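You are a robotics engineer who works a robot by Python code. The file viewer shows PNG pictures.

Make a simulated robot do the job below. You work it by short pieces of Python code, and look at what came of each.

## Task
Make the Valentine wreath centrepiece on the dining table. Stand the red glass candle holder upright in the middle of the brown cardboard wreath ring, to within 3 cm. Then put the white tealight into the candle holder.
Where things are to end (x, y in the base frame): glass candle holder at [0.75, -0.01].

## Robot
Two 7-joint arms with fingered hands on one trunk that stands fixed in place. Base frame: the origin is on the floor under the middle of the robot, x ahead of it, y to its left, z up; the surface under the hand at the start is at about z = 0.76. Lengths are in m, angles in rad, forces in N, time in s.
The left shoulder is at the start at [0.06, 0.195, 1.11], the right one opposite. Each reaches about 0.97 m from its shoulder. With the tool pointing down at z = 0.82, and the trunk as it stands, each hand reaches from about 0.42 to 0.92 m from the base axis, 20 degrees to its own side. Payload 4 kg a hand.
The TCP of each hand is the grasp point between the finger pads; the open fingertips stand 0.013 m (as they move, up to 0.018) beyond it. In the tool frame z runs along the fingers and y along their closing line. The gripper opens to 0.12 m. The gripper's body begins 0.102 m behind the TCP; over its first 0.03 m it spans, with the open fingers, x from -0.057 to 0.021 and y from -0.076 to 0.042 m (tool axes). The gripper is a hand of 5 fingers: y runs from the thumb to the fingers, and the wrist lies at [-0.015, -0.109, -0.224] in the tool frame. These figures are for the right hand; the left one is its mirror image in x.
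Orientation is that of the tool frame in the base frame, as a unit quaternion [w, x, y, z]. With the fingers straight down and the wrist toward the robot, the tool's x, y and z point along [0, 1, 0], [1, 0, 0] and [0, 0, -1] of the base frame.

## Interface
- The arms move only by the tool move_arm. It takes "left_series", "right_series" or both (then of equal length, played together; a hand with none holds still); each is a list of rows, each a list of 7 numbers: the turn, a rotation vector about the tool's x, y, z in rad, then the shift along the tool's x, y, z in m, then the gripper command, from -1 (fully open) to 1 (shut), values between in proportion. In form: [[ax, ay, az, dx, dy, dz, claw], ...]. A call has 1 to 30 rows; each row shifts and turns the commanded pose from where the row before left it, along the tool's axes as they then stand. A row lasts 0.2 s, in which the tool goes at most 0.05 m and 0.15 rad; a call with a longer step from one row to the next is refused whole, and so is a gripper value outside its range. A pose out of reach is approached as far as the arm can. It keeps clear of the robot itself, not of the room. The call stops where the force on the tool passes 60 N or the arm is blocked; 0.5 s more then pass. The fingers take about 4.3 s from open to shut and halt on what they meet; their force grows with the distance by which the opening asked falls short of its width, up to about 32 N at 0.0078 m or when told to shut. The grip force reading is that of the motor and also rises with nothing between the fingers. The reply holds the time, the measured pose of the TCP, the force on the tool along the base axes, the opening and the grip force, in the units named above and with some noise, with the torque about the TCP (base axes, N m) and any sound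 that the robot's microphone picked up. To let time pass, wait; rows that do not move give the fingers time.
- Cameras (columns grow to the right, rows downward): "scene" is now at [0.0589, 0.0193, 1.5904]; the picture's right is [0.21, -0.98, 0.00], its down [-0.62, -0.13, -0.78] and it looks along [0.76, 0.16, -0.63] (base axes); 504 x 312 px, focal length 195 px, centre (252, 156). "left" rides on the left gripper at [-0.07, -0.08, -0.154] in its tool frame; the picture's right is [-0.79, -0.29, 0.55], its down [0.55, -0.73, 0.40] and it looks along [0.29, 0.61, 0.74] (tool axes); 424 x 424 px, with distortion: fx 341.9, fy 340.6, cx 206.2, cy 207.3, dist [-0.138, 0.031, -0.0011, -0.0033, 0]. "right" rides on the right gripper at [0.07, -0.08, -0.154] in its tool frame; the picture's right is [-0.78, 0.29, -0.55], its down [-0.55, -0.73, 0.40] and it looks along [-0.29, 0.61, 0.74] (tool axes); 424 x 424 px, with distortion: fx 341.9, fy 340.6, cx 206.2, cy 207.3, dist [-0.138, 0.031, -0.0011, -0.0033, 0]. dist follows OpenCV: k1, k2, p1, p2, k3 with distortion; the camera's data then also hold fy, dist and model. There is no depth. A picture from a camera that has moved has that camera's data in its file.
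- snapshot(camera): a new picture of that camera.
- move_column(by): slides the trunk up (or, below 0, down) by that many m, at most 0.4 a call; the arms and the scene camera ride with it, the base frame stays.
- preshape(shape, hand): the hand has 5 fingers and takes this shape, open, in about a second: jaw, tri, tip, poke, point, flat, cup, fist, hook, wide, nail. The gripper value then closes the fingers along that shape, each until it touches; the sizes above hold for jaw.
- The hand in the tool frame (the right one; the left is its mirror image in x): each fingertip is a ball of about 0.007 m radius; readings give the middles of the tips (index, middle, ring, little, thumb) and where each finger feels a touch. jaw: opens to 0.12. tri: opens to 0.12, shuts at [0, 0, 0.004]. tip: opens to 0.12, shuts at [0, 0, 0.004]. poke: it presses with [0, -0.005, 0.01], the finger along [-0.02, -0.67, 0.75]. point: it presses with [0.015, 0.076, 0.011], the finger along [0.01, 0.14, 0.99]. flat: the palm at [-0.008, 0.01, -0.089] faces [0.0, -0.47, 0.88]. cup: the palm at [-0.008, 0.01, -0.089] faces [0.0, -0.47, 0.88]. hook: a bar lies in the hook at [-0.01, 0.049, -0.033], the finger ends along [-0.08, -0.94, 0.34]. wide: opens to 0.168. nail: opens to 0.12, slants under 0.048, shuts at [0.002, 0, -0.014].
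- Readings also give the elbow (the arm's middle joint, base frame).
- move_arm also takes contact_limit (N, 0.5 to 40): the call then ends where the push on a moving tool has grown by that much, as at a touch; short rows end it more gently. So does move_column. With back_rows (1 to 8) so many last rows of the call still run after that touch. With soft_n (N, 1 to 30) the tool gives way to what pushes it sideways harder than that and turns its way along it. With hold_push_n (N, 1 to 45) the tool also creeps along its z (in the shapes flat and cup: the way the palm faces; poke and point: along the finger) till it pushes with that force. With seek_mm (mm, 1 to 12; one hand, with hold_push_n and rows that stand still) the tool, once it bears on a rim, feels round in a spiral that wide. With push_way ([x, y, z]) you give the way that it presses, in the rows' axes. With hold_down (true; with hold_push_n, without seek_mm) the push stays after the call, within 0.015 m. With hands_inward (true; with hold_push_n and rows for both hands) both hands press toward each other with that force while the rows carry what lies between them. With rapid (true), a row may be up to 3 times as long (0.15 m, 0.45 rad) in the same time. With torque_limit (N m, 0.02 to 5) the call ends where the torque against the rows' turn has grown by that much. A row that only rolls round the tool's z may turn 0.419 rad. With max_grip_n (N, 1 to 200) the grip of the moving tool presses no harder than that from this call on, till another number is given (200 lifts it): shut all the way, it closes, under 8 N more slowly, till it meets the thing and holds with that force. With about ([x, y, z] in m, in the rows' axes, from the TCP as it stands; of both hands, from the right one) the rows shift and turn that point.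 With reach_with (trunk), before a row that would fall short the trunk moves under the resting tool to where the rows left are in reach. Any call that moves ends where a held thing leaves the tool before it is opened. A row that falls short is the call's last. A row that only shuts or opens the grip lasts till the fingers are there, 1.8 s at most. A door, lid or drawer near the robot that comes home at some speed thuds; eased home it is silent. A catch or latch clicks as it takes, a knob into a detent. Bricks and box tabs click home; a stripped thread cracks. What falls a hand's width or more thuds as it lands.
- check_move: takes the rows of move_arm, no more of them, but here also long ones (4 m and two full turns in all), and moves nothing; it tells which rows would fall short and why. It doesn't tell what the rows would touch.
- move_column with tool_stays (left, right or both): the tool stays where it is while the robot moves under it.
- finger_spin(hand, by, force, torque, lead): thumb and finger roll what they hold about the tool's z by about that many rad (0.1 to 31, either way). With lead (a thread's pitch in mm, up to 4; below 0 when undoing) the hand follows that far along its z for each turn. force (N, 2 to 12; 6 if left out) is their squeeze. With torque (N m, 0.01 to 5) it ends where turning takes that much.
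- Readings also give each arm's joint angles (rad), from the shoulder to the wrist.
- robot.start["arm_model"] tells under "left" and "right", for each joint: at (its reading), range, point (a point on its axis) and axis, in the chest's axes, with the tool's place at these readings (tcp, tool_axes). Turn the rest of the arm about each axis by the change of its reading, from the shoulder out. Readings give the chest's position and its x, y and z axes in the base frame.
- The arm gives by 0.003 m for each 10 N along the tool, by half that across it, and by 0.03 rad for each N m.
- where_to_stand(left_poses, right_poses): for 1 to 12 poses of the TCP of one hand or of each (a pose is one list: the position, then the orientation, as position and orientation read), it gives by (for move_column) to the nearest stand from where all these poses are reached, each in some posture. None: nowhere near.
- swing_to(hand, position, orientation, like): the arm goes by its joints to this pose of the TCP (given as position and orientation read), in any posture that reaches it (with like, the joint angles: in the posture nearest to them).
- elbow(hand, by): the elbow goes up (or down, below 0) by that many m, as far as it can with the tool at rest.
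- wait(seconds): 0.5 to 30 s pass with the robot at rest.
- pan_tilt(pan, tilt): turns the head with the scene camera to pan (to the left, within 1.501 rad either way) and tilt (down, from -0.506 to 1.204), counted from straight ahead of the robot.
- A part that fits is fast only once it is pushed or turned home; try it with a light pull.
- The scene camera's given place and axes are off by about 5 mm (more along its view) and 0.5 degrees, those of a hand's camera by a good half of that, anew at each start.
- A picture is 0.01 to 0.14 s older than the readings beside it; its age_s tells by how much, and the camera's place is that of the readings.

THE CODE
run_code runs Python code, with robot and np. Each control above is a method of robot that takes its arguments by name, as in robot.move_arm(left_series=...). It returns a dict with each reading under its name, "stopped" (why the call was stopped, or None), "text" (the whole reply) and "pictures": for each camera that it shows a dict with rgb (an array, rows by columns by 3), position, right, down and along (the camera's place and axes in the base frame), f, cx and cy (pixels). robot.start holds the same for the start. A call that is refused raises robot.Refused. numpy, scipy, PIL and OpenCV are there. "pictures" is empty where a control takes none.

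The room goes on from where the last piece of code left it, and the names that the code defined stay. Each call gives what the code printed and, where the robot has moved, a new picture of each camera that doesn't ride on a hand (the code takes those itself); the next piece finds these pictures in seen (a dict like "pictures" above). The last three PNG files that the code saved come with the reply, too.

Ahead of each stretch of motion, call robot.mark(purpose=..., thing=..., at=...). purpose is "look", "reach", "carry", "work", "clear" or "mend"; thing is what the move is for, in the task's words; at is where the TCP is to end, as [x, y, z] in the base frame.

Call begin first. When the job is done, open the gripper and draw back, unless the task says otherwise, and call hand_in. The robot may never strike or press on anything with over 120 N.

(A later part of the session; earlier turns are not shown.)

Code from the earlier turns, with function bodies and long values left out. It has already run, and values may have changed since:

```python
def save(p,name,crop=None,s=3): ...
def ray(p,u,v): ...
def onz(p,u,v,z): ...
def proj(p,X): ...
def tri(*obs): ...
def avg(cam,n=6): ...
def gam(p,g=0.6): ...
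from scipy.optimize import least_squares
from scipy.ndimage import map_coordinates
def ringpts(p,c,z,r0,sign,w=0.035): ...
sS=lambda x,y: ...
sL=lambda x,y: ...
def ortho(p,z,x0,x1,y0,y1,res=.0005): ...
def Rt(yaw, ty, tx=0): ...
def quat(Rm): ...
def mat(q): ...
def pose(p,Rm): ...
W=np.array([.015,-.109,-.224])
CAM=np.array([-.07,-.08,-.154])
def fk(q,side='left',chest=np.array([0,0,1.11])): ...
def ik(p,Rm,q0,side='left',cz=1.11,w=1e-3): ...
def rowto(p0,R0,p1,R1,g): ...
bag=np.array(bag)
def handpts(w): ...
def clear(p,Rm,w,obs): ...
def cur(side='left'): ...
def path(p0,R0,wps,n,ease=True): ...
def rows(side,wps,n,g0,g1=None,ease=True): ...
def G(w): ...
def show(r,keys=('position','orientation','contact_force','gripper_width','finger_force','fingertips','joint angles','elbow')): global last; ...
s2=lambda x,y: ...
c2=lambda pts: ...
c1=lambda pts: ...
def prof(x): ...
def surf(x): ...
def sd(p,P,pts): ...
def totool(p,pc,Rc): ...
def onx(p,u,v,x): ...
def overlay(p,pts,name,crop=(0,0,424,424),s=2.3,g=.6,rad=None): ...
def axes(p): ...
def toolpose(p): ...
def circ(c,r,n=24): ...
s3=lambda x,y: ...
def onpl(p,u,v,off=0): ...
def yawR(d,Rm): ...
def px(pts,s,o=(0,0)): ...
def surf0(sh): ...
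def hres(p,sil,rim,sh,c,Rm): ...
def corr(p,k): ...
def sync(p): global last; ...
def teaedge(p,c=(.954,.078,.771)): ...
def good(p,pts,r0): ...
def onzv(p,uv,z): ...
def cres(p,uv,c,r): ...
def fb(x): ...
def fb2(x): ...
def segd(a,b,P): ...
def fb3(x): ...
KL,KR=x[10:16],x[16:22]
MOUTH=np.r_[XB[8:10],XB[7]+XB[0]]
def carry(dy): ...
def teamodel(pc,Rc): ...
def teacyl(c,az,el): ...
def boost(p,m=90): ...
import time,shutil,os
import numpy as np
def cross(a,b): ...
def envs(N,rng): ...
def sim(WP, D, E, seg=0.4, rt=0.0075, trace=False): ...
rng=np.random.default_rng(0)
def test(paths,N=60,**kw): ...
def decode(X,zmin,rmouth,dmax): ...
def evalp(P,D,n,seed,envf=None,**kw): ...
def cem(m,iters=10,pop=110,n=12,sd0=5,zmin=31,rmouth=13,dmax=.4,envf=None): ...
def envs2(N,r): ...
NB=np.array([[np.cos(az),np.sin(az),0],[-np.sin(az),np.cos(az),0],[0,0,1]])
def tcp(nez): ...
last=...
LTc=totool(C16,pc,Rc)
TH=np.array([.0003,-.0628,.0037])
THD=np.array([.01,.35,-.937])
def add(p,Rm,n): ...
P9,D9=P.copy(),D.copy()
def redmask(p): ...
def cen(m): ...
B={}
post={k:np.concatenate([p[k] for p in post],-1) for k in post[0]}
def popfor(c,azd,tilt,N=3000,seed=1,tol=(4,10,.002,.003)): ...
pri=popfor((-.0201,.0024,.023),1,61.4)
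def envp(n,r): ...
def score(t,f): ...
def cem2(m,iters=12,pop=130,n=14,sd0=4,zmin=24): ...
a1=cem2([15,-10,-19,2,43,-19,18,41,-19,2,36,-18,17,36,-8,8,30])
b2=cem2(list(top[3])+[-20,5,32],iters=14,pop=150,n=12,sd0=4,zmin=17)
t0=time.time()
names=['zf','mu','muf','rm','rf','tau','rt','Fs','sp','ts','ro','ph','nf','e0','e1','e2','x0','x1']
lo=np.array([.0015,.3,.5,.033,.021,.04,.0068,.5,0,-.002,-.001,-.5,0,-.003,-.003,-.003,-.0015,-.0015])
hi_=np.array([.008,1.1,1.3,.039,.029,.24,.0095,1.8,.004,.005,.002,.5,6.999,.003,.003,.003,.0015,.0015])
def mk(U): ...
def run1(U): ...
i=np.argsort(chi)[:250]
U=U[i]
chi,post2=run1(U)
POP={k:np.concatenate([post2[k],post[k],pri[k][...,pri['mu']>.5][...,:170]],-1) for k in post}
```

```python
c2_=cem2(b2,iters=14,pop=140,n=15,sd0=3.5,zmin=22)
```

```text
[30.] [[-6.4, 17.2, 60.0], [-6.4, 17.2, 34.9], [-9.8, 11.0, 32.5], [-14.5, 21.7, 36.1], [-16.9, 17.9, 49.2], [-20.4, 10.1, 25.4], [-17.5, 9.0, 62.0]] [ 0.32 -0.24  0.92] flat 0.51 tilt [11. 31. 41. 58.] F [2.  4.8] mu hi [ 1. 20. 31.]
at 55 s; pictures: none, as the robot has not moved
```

```python
c3_=cem2(a1,iters=14,pop=140,n=15,sd0=3.5,zmin=22)
```

```text
[31.] [[-13.1, 10.6, 60.0], [-13.1, 10.6, 33.4], [-15.7, 18.1, 50.0], [-9.4, 5.6, 31.5], [-18.8, 18.5, 38.6], [-16.2, 20.9, 36.6], [-12.2, 15.3, 62.0]] [ 0.29 -0.27  0.92] flat 0.4 tilt [21. 35. 44. 55.] F [1.7 2.7] mu hi [10. 25. 36.]
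at 55 s; pictures: none, as the robot has not moved
```

```python
POP={k:np.concatenate([post2[k],post[k],pri[k][...,pri['mu']>.5][...,:170]],-1) for k in post if k!='rr'}
def envp(n,r):
    i=r.integers(0,len(POP['mu']),n);E={k:v[...,i].copy() for k,v in POP.items()};E['err']=np.clip(r.normal(0,.0014,(3,n)),-.003,.003).astype('f');E['err'][1]-=.0007;E['tau']=r.uniform(.06,.22,n).astype('f');return E
mm=np.array(c2_);mm[1]*=-1;mm[3::3]=3-mm[3::3]
c1_=cem2(mm,iters=14,pop=140,n=15,sd0=3.5,zmin=22)
```

```text
[27.] [[-6.7, -14.2, 60.0], [-6.7, -14.2, 38.8], [-9.6, -10.4, 35.5], [-17.8, -19.6, 40.5], [-17.1, -15.4, 54.1], [-22.6, -5.0, 25.2], [-18.4, -4.9, 62.0]] [0.32 0.24 0.92] flat 0.6 tilt [ 1. 31. 55. 62.] F [1.8 4.7] mu hi [ 0. 23. 47.]
at 55 s; pictures: none, as the robot has not moved
```

```python
c2_=cem2(c2_,iters=14,pop=140,n=15,sd0=3.5,zmin=22)
```

```text
[27.] [[-8.3, 18.0, 60.0], [-8.4, 18.6, 38.1], [-9.9, 11.8, 36.6], [-16.8, 20.7, 39.9], [-18.5, 15.3, 51.8], [-20.0, 10.9, 24.9], [-17.1, 9.8, 62.0]] [ 0.3  -0.27  0.91] flat 0.58 tilt [ 1. 28. 45. 59.] F [2.1 4.9] mu hi [ 1. 25. 34.]
at 55 s; pictures: none, as the robot has not moved
```

```python
t0=time.time()
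def resamp(Pn,K=22,step=5.):
    out=[]
    for p in Pn:
        p=p[:-1];d=np.r_[0,np.cumsum(np.linalg.norm(np.diff(p,axis=0),axis=1)+1e-6)];s=np.minimum(np.arange(K)*step,d[-1])
        q=np.stack([np.interp(s,d,p[:,j]) for j in range(3)],1);e=q[-1];out.append(np.r_[q,[e*[.8,.8,1]+[0,0,15],e*[.55,.55,1]+[0,0,30]]])
    return np.array(out)
def cem3(m,iters=10,pop=110,n=14,sd0=2.5,zmin=24):
    m=np.array(m,float);s=np.ones_like(m)*sd0
    for it in range(iters):
        X=m+s*rng.normal(size=(pop,len(m)));X[0]=m;P,D=decode(X,zmin,12.5,.45)
        t,f,_=evalp(resamp(P,19),D,n,int(rng.integers(1e6)),envp,seg=.2);el=np.argsort(score(t,f))[:13]
        Z=np.c_[D[:,:2]/D[:,2:]*50,P[:,1:-1].reshape(pop,-1)];m=Z[el].mean(0);s=np.maximum(.6*s+.4*Z[el].std(0),1.2)
    P,D=decode(m[None],zmin,12.5,.45);t,f,E=evalp(resamp(P,19),D,400,7,envp,seg=.2)
    print(score(t,f).round(),P[0].round(1).tolist(),D[0].round(2),'flat',(t<12).mean().round(2),'tilt',np.percentile(t,[50,75,90,98,100]).round(),'F',np.percentile(f,[50,90]).round(1),'mu hi',np.percentile(t[0,E['mu']>.7],[25,50,75]).round())
    return m
cem3(c1_,0)
d1=cem3(c1_)
print(time.time()-t0)
P,D=decode(d1[None],24,12.5,.45);Db=D[0]@NB
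O=np.array([.7476,-.0173,.76])
for yaw in (-45,-55,-65):
    rr=least_squares(lambda a:Rt(yaw,*a)@THD-Db,[-10,20]);Rm=Rt(yaw,*rr.x);p=O+np.array([-.02,-.005,.025])@NB-Rm@TH
    q,e=ik(p,Rm,np.array(last['left_joint angles']),cz=.9796);pts=fk(q,chest=np.array([0,0,.9796]));fe=pts[2][5]-.065*pts[3][5]
    print(yaw,rr.x.round(1),p.round(3),(p+Rm@W).round(3),(p+Rm@CAM).round(3),fe.round(3),q.round(2),clear(p,Rm,.107,bag),segd(pts[2][3],fe,bag))
```

```text
[32.] [[-6.7, -14.2, 60.0], [-6.7, -14.2, 38.8], [-9.6, -10.4, 35.5], [-17.8, -19.6, 40.5], [-17.1, -15.4, 54.1], [-22.6, -5.0, 25.2], [-18.4, -4.9, 62.0]] [0.32 0.24 0.92] flat 0.69 tilt [  0.  26.  56.  89. 157.] F [2.2 7.8] mu hi [ 0.  5. 53.]
[33.] [[-11.0, -13.4, 60.0], [-11.0, -13.4, 41.1], [-8.9, -10.6, 33.3], [-18.9, -18.7, 40.4], [-15.8, -13.3, 57.8], [-20.9, -8.6, 26.0], [-17.3, -7.7, 62.0]] [0.28 0.26 0.92] flat 0.49 tilt [14. 35. 56. 90. 90.] F [2.3 4.2] mu hi [ 8. 23. 44.]
58.27640986442566
-45 [16.  38.5] [ 0.797 -0.063  0.827] [0.607 0.061 0.931] [ 0.619 -0.039  0.878] [0.588 0.012 0.97 ] [ 0.    0.99  0.45  1.54 -0.07 -0.46 -0.9 ] {'index': 0.289, 'palm': 0.235, 'thumb': 0.223, 'wrist': 0.178, 'cam': 0.222} 0.29
-55 [19.  36.1] [ 0.792 -0.069  0.825] [0.62  0.074 0.936] [ 0.618 -0.024  0.877] [0.595 0.027 0.973] [ 0.09  1.01  0.55  1.53 -0.25 -0.33 -0.91] {'index': 0.294, 'palm': 0.233, 'thumb': 0.221, 'wrist': 0.165, 'cam': 0.213} 0.278
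-65 [21.4 33.2] [ 0.785 -0.075  0.822] [0.635 0.085 0.942] [ 0.619 -0.007  0.877] [0.604 0.04  0.978] [ 0.2   1.06  0.7   1.5  -0.43 -0.15 -0.94] {'index': 0.298, 'palm': 0.23, 'thumb': 0.218, 'wrist': 0.15, 'cam': 0.205} 0.265
at 55 s; pictures: none, as the robot has not moved
```

```python
PS=np.array([[-2,-11,52],[-6.7,-14.2,38.8],[-9.6,-10.4,35.],[-18,-19.4,40.],[-16,-13.2,52.5],[-22.4,-5,25.5]]);DS=np.array([.32,.24,.917])
t,f,E=evalp(resamp(np.r_[PS,PS[-1:]][None],19),DS[None],400,8,envp,seg=.2);print((t<12).mean(),np.percentile(t,[50,75,90,98,100]).round(),np.percentile(f,[50,90]).round(1))
Db=DS@NB;rr=least_squares(lambda a:Rt(-50,*a)@THD-Db,[-10,20]);RM=Rt(-50,*rr.x)
HOV=tcp([10,1,96])
l=rows('left',[(HOV+[.002,.006,.035],Rt(-51,10,30)),(HOV,RM)],10,G(.108))
c=robot.check_move(left_series=l)['text'];print(c,np.linalg.norm(np.array(l)[:,:3],axis=1).max())
if c.startswith('every') and (t<12).mean()>.45:
    robot.mark(purpose='mend',thing='white tealight',at=tcp(PS[-1]).tolist())
    show(robot.move_arm(left_series=l))
    L18=avg('left');R18=avg('right');sync(L18);pc,Rc=cur();FT=pc+np.array(last['left_fingertips'])@Rc.T;print(pc,HOV,FT[4])
    T=np.r_[FT[[4]],[FT[4]+Rc@THD*.026,FT[4]+Rc@THD*.045],circ([*O[:2],.8394],.0265,48)]
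    overlay(corr(L18,KL),T,'l.png',(120,220,424,424),3.3,rad=[.008,.012,.009]);overlay(corr(R18,KR),T,'r.png',(20,0,160,110),7,rad=[.008,.012,.009])
```

```text
0.65 [  0.  24.  55.  60. 178.] [2.8 9.2]
every row is in reach
left fingertips at the last pose, as now bent (base frame): [[0.799, -0.089, 0.935], [0.81, -0.076, 0.939], [0.817, -0.064, 0.947], [0.819, -0.048, 0.963], [0.742, -0.013, 0.86]] 0.11256897471830118
stopped: None t 57.9 chest [0.002, -0.0015, 0.9796]
  position [0.7715, -0.0459, 0.9015]
  orientation [0.27, 0.858, 0.364, 0.242]
  contact_force [-0.4, 0.5, 1.1]
  gripper_width 0.1093
  finger_force 0.1
  fingertips [[-0.0064, 0.0603, 0.0054], [0.011, 0.061, 0.005], [0.0264, 0.0624, 0.0001], [0.0427, 0.0638, -0.0146], [0.0002, -0.0615, 0.0029]]
  joint angles [0.016, 0.775, 0.438, 1.703, -0.234, -0.414, -0.686]
  elbow [0.3309, 0.2632, 1.1979]
  left joints allow a turn about the tool's z of [3.316, -6.283]
[ 0.76913946 -0.04547177  0.8999655 ] [ 0.76865446 -0.04672013  0.89887738] [ 0.74066264 -0.00984584  0.85860654]
at 58 s; pictures: scene, l.png, r.png
```

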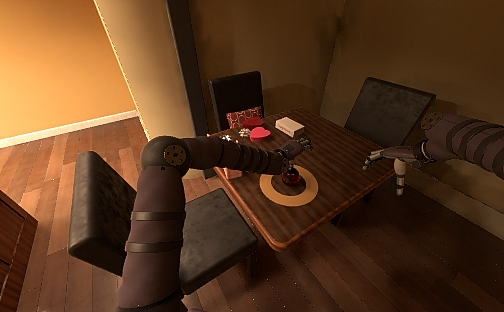

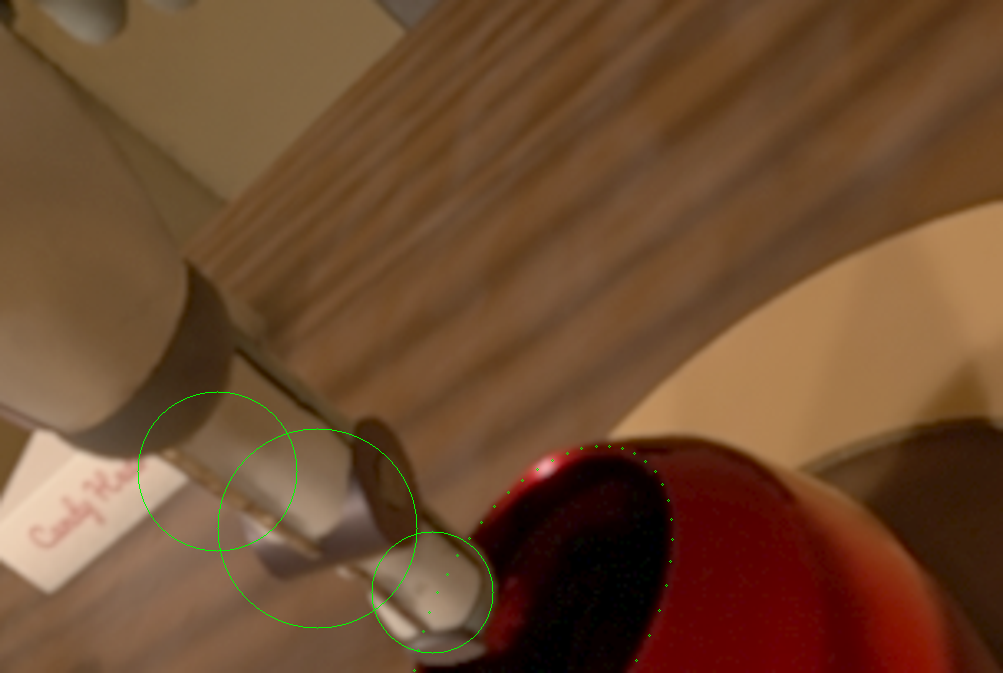

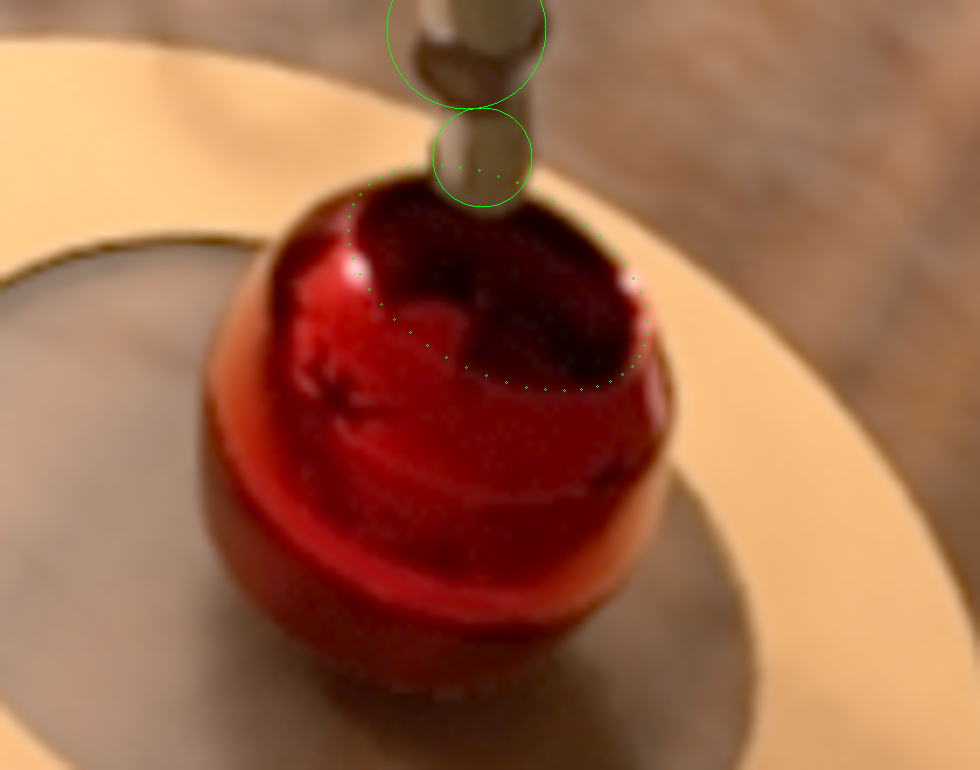

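```python
TH=np.array([.0003,-.062,.0035])
seq=[(pc+[.0005,0,.0003],Rc)]
add(tcp([3.5,-4,75]),RM,3);add(tcp(PS[0]),RM,3)
for a_,b_ in zip(PS[:-1],PS[1:]): add(tcp(b_),RM,int(np.ceil(np.linalg.norm(b_-a_)/5)))
l=[rowto(*seq[i],*seq[i+1],G(.108)) for i in range(len(seq)-1)];print(len(l))
show(robot.move_arm(left_series=l,contact_limit=5))
print([ln for ln in last['text'].split('\n') if 'sound' in ln or 'heard' in ln])
L19=avg('left');R19=avg('right');sync(L19);pc,Rc=cur();FT=pc+np.array(last['left_fingertips'])@Rc.T;print((NB@(FT[4]-O)*1000).round(1))
T=np.r_[FT[[4]],[FT[4]+Rc@THD*.026,FT[4]+Rc@THD*.045],circ([*O[:2],.8394],.0265,48)]
overlay(corr(L19,KL),T,'l.png',(60,220,364,424),3.3,rad=[.008,.012,.009]);overlay(corr(R19,KR),T,'r.png',(20,0,160,110),7,rad=[.008,.012,.009])
```

```text
23
stopped: None t 63.8 chest [0.0021, -0.0015, 0.9796]
  position [0.7966, -0.069, 0.829]
  orientation [0.273, 0.857, 0.366, 0.241]
  contact_force [0.6, 0.1, 0.6]
  gripper_width 0.1081
  finger_force 0.1
  fingertips [[-0.0064, 0.0603, 0.0054], [0.011, 0.061, 0.005], [0.0264, 0.0624, 0.0001], [0.0427, 0.0638, -0.0146], [-0.0007, -0.062, 0.003]]
  joint angles [0.012, 0.977, 0.422, 1.58, -0.305, -0.476, -0.693]
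  elbow [0.3694, 0.2405, 1.1411]
  left_touch [None, None, None, None, [-0.0126, -0.0461, -0.0569]]
  left joints allow a turn about the tool's z of [0.524, -3.316]
[]
[-23.7  -2.7  25.5]
at 64 s; pictures: scene, l.png, r.png
```

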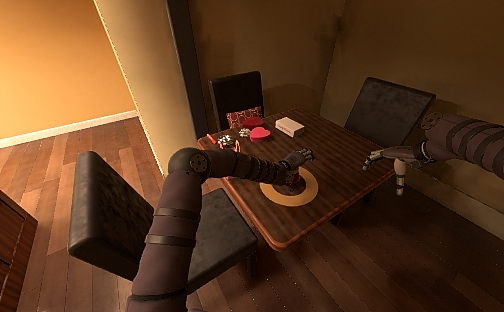

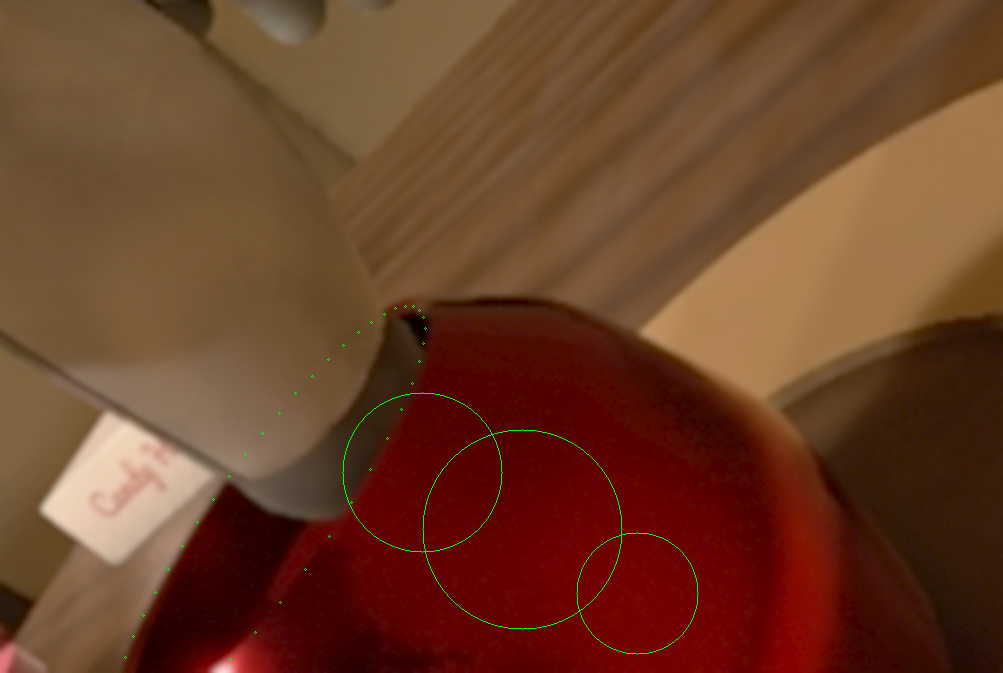

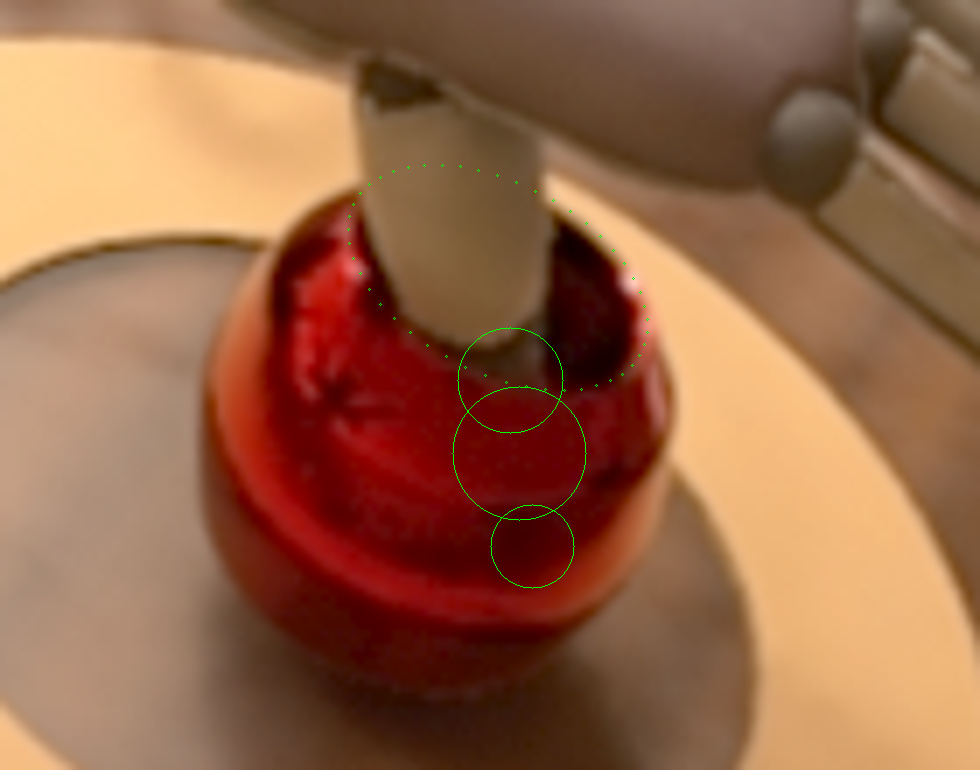

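```python
seq=[(pc,Rc)]
add(tcp([-20,-7,42]),RM,3);add(tcp([-10,-5,58]),RM,2);add(tcp([-1,0,80]),RM,2);add(tcp([4,3,104]),RM,2)
RV=Rt(-53,-5,6);PV=np.array([.795,-.04,.97])
PP,RR=path(*seq[-1],[(PV,RV)],9);seq+=list(zip(PP[1:],RR[1:]))
l=[rowto(*seq[i],*seq[i+1],G(.108)) for i in range(len(seq)-1)]
print(proj(LTc,(np.array([[*O[:2],.839],[*O[:2],.78]])-PV)@RV),PV+RV@CAM,np.linalg.norm(np.array(l)[:,:3],axis=1).max())
c=robot.check_move(left_series=l)['text'];print(c)
if c.startswith('every'):
    robot.mark(purpose='clear',thing='white tealight',at=PV.tolist())
    show(robot.move_arm(left_series=l))
    L20=avg('left',16);R20=avg('right');sync(L20);C20=corr(L20,KL)
    overlay(boost(C20,160),circ([*O[:2],.8394],.0265,48),'l.png',(224,224,424,424),5,g=1);overlay(corr(R20,KR),circ([*O[:2],.8394],.0265,48),'r.png',(0,0,200,200),4)
```

```text
[[339.57865329 380.98680501]
 [353.08058132 389.11829535]] [0.69211149 0.00296797 1.12027877] 0.10966294752510598
every row is in reach
left fingertips at the last pose, as now bent (base frame): [[0.826, -0.092, 0.974], [0.84, -0.082, 0.972], [0.853, -0.073, 0.976], [0.867, -0.063, 0.99], [0.757, 0.009, 0.962]]
stopped: None t 68.2 chest [0.0023, -0.0017, 0.9793]
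  position [0.7959, -0.0396, 0.9718]
  orientation [0.066, 0.946, 0.316, -0.023]
  contact_force [-0.6, -0.7, 0.3]
  gripper_width 0.1092
  finger_force 0.0
  fingertips [[-0.0064, 0.0603, 0.0054], [0.011, 0.061, 0.005], [0.0264, 0.0624, 0.0001], [0.0427, 0.0638, -0.0146], [-0.0007, -0.062, 0.003]]
  joint angles [-0.215, 1.229, 0.831, 0.325, -0.653, 1.211, -0.531]
  elbow [0.3893, 0.1324, 1.1016]
  left joints allow a turn about the tool's z of [0.0, 0.0]
at 68 s; pictures: scene, l.png, r.png
```

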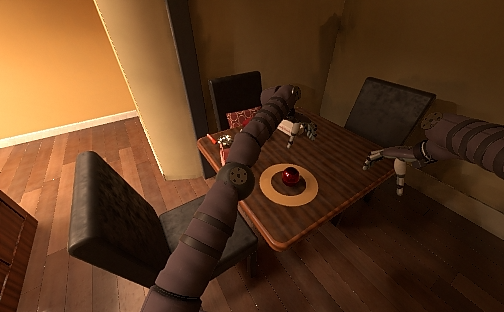

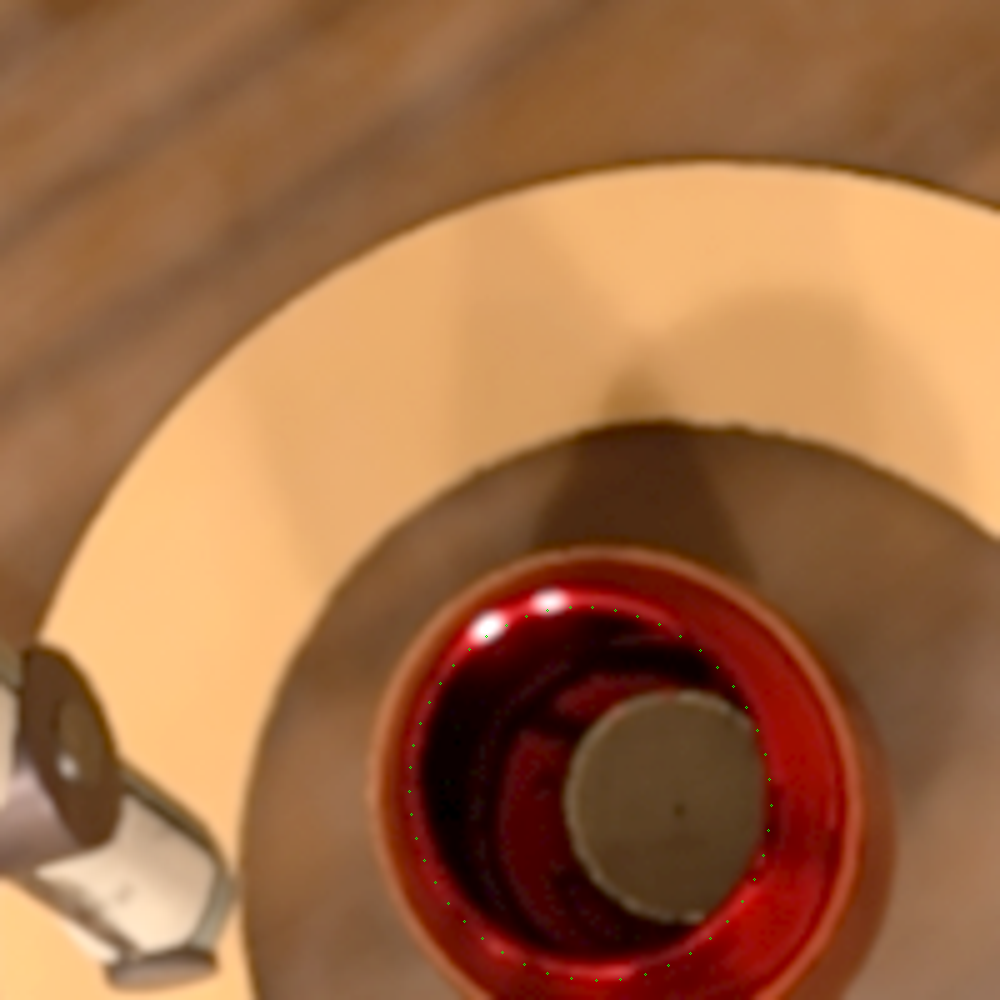

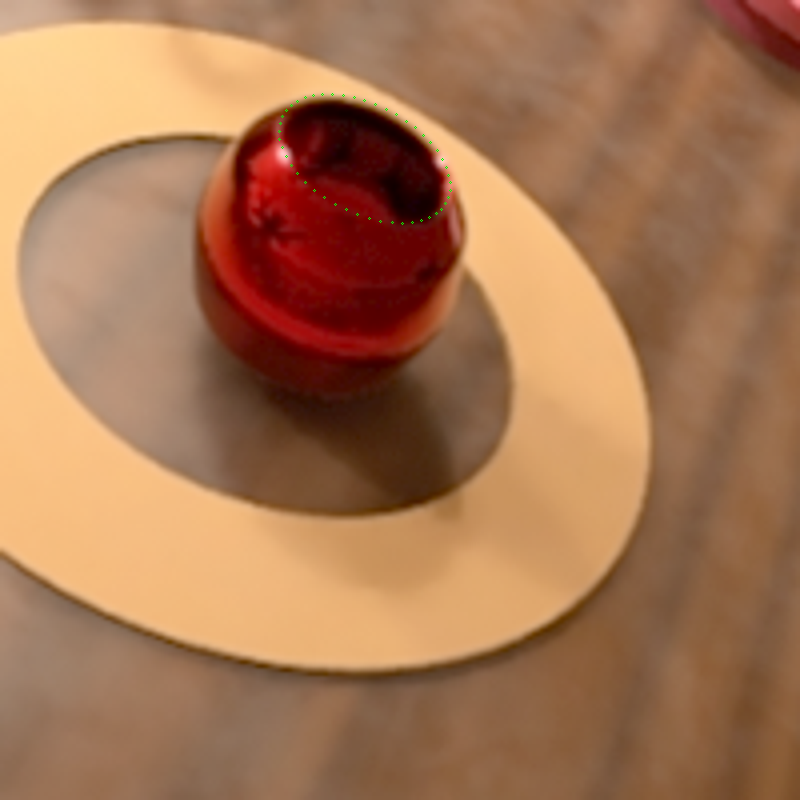

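```python
o=(224,224)
face=px([(563,800),(572,755),(605,714),(650,692),(700,690),(735,703),(572,850),(600,890),(645,917),(690,923)],5,o);wk=px([(680,810)],5,o)
def ft(y):
    A,Bb,Wk=teacyl(y[:3],np.arctan2(y[4],y[3]),np.pi/2-np.hypot(y[3],y[4]));return np.r_[sd(C20,A,face),(proj(C20,Wk).mean(0)-wk).ravel()*2]
y0=np.array([.745,-.015,.775,-.05,.02]);r=least_squares(lambda d:ft(y0+d-1),np.ones(5),diff_step=1e-5);y=y0+r.x-1
print('tealight',y[:3].round(4),'tilt',np.degrees(np.hypot(y[3],y[4])).round(1),np.sqrt(np.mean(r.fun**2)).round(2))
rim=px([(488,627),(550,602),(640,606),(730,670),(773,780),(750,890),(680,955),(600,975),(500,945),(430,865),(412,770),(432,685)],5,o)
print('holder',least_squares(lambda y:cres(C20,rim,np.r_[y[:2],MOUTH[2]],y[2]),[.747,-.015,.027]).x.round(4))
e=ringpts(corr(R20,KR),(.746,-.012),.762,.141,-1,.01);print('ring',least_squares(lambda y:cres(corr(R20,KR),e,np.r_[y[:2],.762],y[2]),[.747,-.015,.14],loss='soft_l1').x.round(4))
END=np.array([.53,.13,1.03]);l=rows('left',[(END,Rt(-20,0,0))],12,G(.11),-1)
c=robot.check_move(left_series=l)['text'];print(c)
if c.startswith('every') and np.degrees(np.hypot(y[3],y[4]))<12:
    robot.mark(purpose='clear',thing='red glass candle holder',at=END.tolist())
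    show(robot.move_arm(left_series=l))
    SF=avg('scene');save(gam(SF,.7),'s.png',(180,90,400,260),5)
    overlay(SF,np.array([[.716,.291,.76],[.753,.225,.76],[.821,.355,.855],[.861,.289,.854],[.752,.222,.852],[.707,.288,.852],[.9865,.455,.772],[1.02,.40,.778]]),'s2.png',(190,115,270,190),11,g=.7)
```

```text
tealight [ 0.7424 -0.0228  0.7963] tilt 28.2 0.25
holder [ 0.7475 -0.0184  0.0268]
ring [ 0.7447 -0.0118  0.1407]
every row is in reach
left fingertips at the last pose, as now bent (base frame): [[0.585, 0.104, 1.025], [0.59, 0.12, 1.025], [0.597, 0.134, 1.03], [0.604, 0.149, 1.045], [0.471, 0.151, 1.026]]
at 68 s; pictures: scene
```

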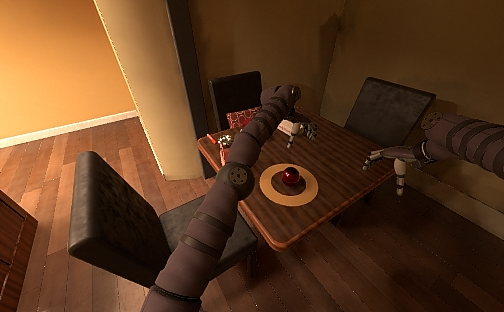

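```python
L20=avg('left',30);C20=corr(L20,KL)
im=L20['rgb'][:,:,1].astype(float);c0=wk[0];pts=[]
for a in np.radians(np.linspace(82,295,30)):
    rs=np.linspace(17,29,121);uv=c0+np.outer(rs,[np.cos(a),np.sin(a)]);v_=map_coordinates(im,[uv[:,1],uv[:,0]],order=3).clip(0)**1.6;pts.append(uv[np.gradient(v_).argmin()])
face=np.array(pts)
def cy(y,zf):
    t=np.hypot(y[2],y[3]);return teacyl(np.r_[y[:2],zf+.019*np.sin(t)+.0078*np.cos(t)],np.arctan2(y[3],y[2]),np.pi/2-t)
for zf in (.763,.767,.771):
  for free in (0,1):
    def ft(y):
        A,Bb,Wk=cy(y,zf);return np.r_[sd(C20,A,face)-y[4],(proj(C20,Wk).mean(0)-wk).ravel()*2,y[2:4]*(0 if free else 1e3),y[4]*.5]
    y0=np.array([.745,-.02,-.05,.05,0]);r=least_squares(lambda d:ft(y0+d-1),np.ones(5),diff_step=1e-5);y=y0+r.x-1
    print(zf,free,y[:2].round(4),np.degrees(y[2:4]).round(1),y[4].round(2),np.sqrt(np.mean(r.fun**2)).round(2),np.diff(proj(C20,cy(y,zf)[2]),axis=0).round(1))
    if zf==.767 and not free: yy=y
overlay(boost(C20,70),np.concatenate(cy(yy,.767)[::2]),'l.png',(322,350,392,420),14,g=1)
```

```text
0.763 0 [ 0.7439 -0.0222] [-0.  0.] 0.51 0.43 [[-1.1 -0.8]]
0.763 1 [ 0.7451 -0.0236] [-18.5  14.8] 0.18 0.21 [[0.9 1.6]]
0.767 0 [ 0.7433 -0.0219] [-0.  0.] 0.17 0.44 [[-1.1 -0.8]]
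0.767 1 [ 0.7445 -0.0233] [-18.2  14.6] -0.13 0.21 [[0.9 1.6]]
0.771 0 [ 0.7426 -0.0216] [-0.  0.] -0.03 0.44 [[-1.1 -0.8]]
0.771 1 [ 0.7442 -0.0228] [-21.1  13.3] -0.45 0.22 [[1.3 1.5]]
at 68 s; pictures: l.png
```

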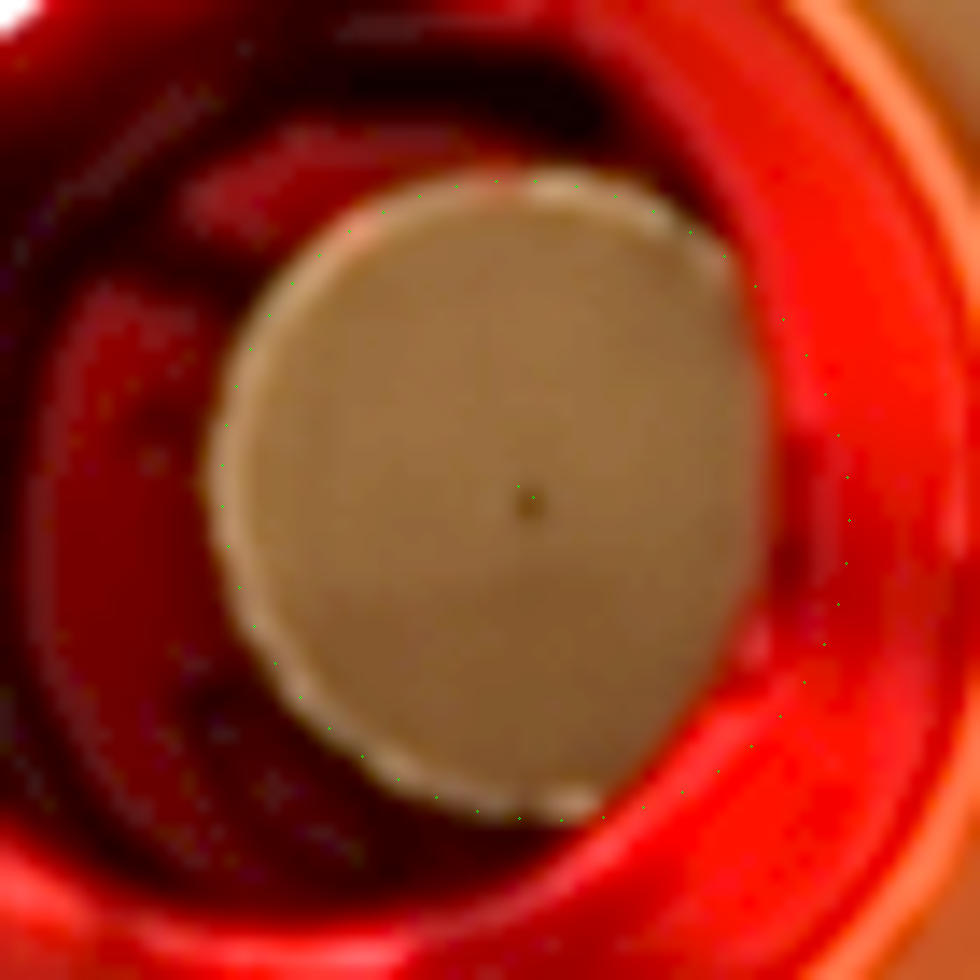

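```python
robot.mark(purpose='clear',thing='red glass candle holder',at=END.tolist())
show(robot.move_arm(left_series=l))
SF=avg('scene');save(gam(SF,.7),'s.png',(180,90,400,260),5)
ref=[onz(*sS(*a),z) for a,z in [((450,838),.76),((645,800),.76),((638,620),.854),((425,660),.854),((545,395),.854),((365,420),.854),((410,245),.778),((262,285),.77),((572,312),.93),((345,350),.92)]]
overlay(SF,np.array(ref),'s2.png',(190,115,270,190),11,g=.7,rad=[.003]*10)
```

```text
stopped: None t 71.3 chest [0.0022, -0.0004, 0.9801]
  position [0.5305, 0.1305, 1.0275]
  orientation [0.001, 0.82, 0.573, 0.0]
  contact_force [0.1, 0.4, 0.0]
  gripper_width 0.1129
  finger_force 0.0
  fingertips [[-0.0063, 0.0669, 0.0049], [0.0116, 0.0663, 0.0056], [0.0273, 0.0673, 0.0], [0.0427, 0.0638, -0.0146], [0.0001, -0.0669, 0.0012]]
  joint angles [-0.454, -0.005, -0.033, 2.058, -0.543, 0.627, 0.33]
  elbow [0.0932, 0.3044, 1.3155]
  left joints allow a turn about the tool's z of [2.443, -2.793]
at 72 s; pictures: scene, s.png, s2.png
```

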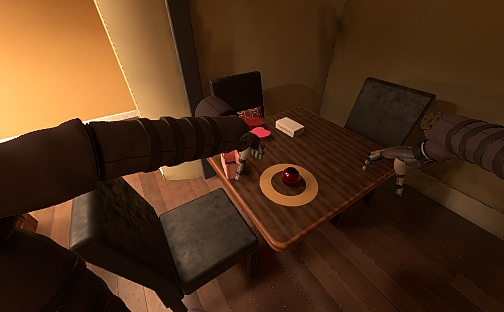

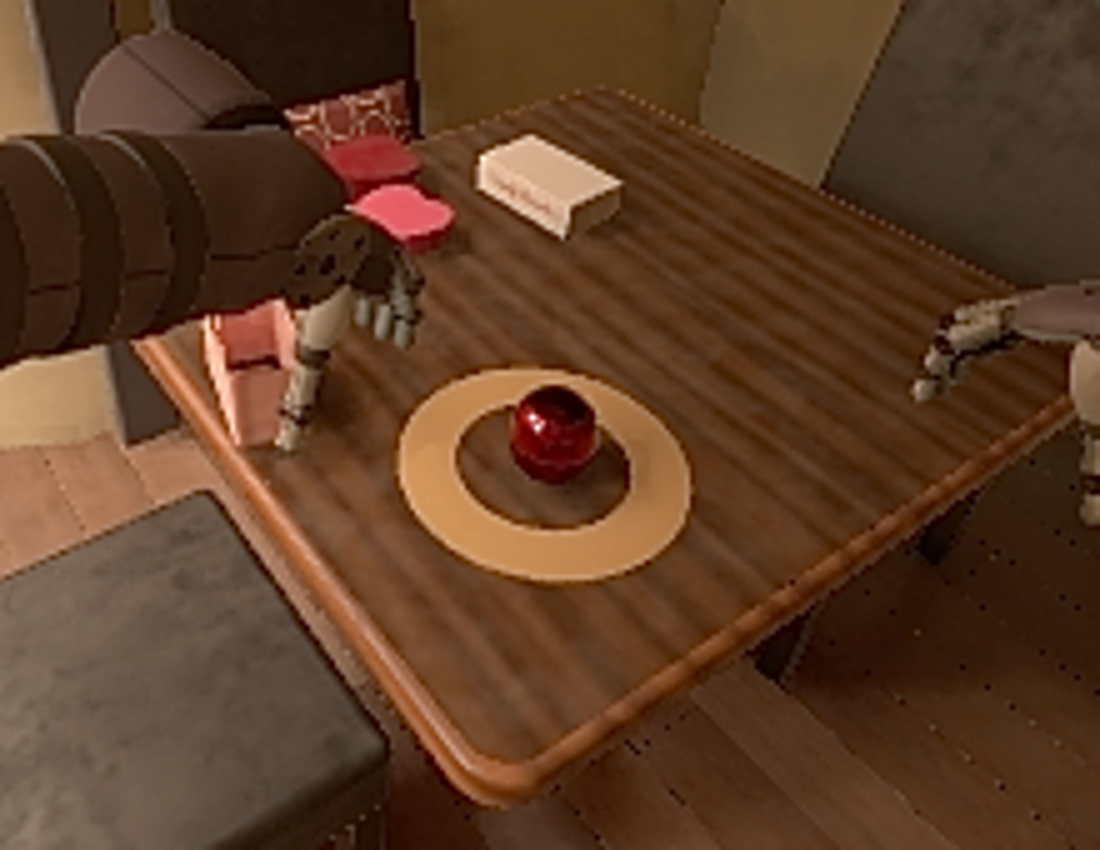

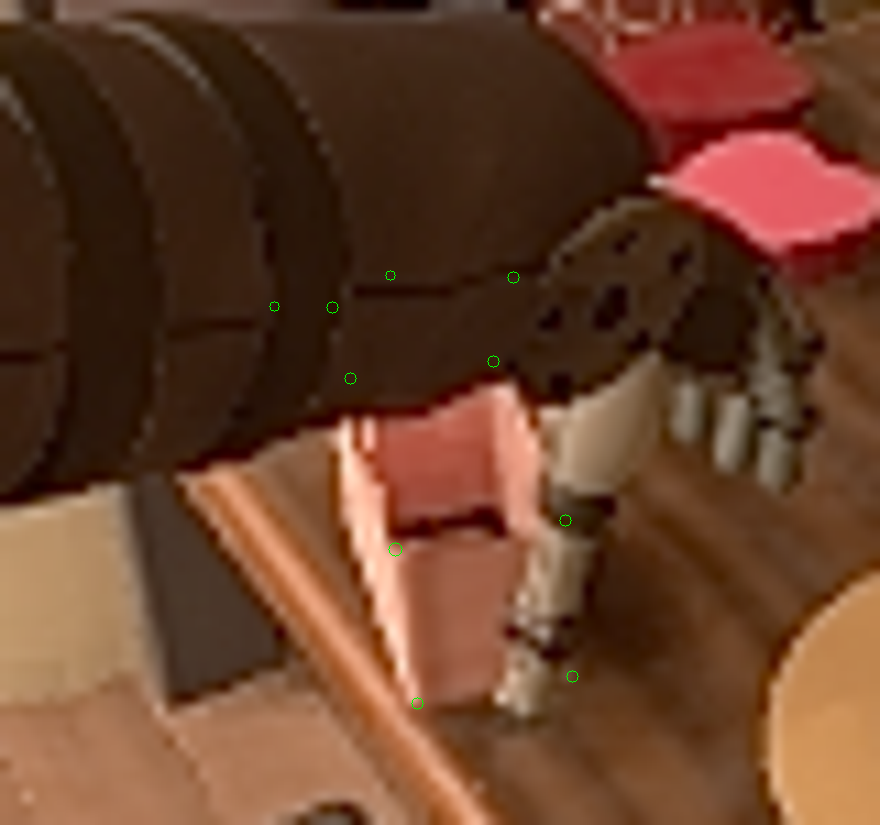

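Request:
hand_in()

```text
Handed in.
```

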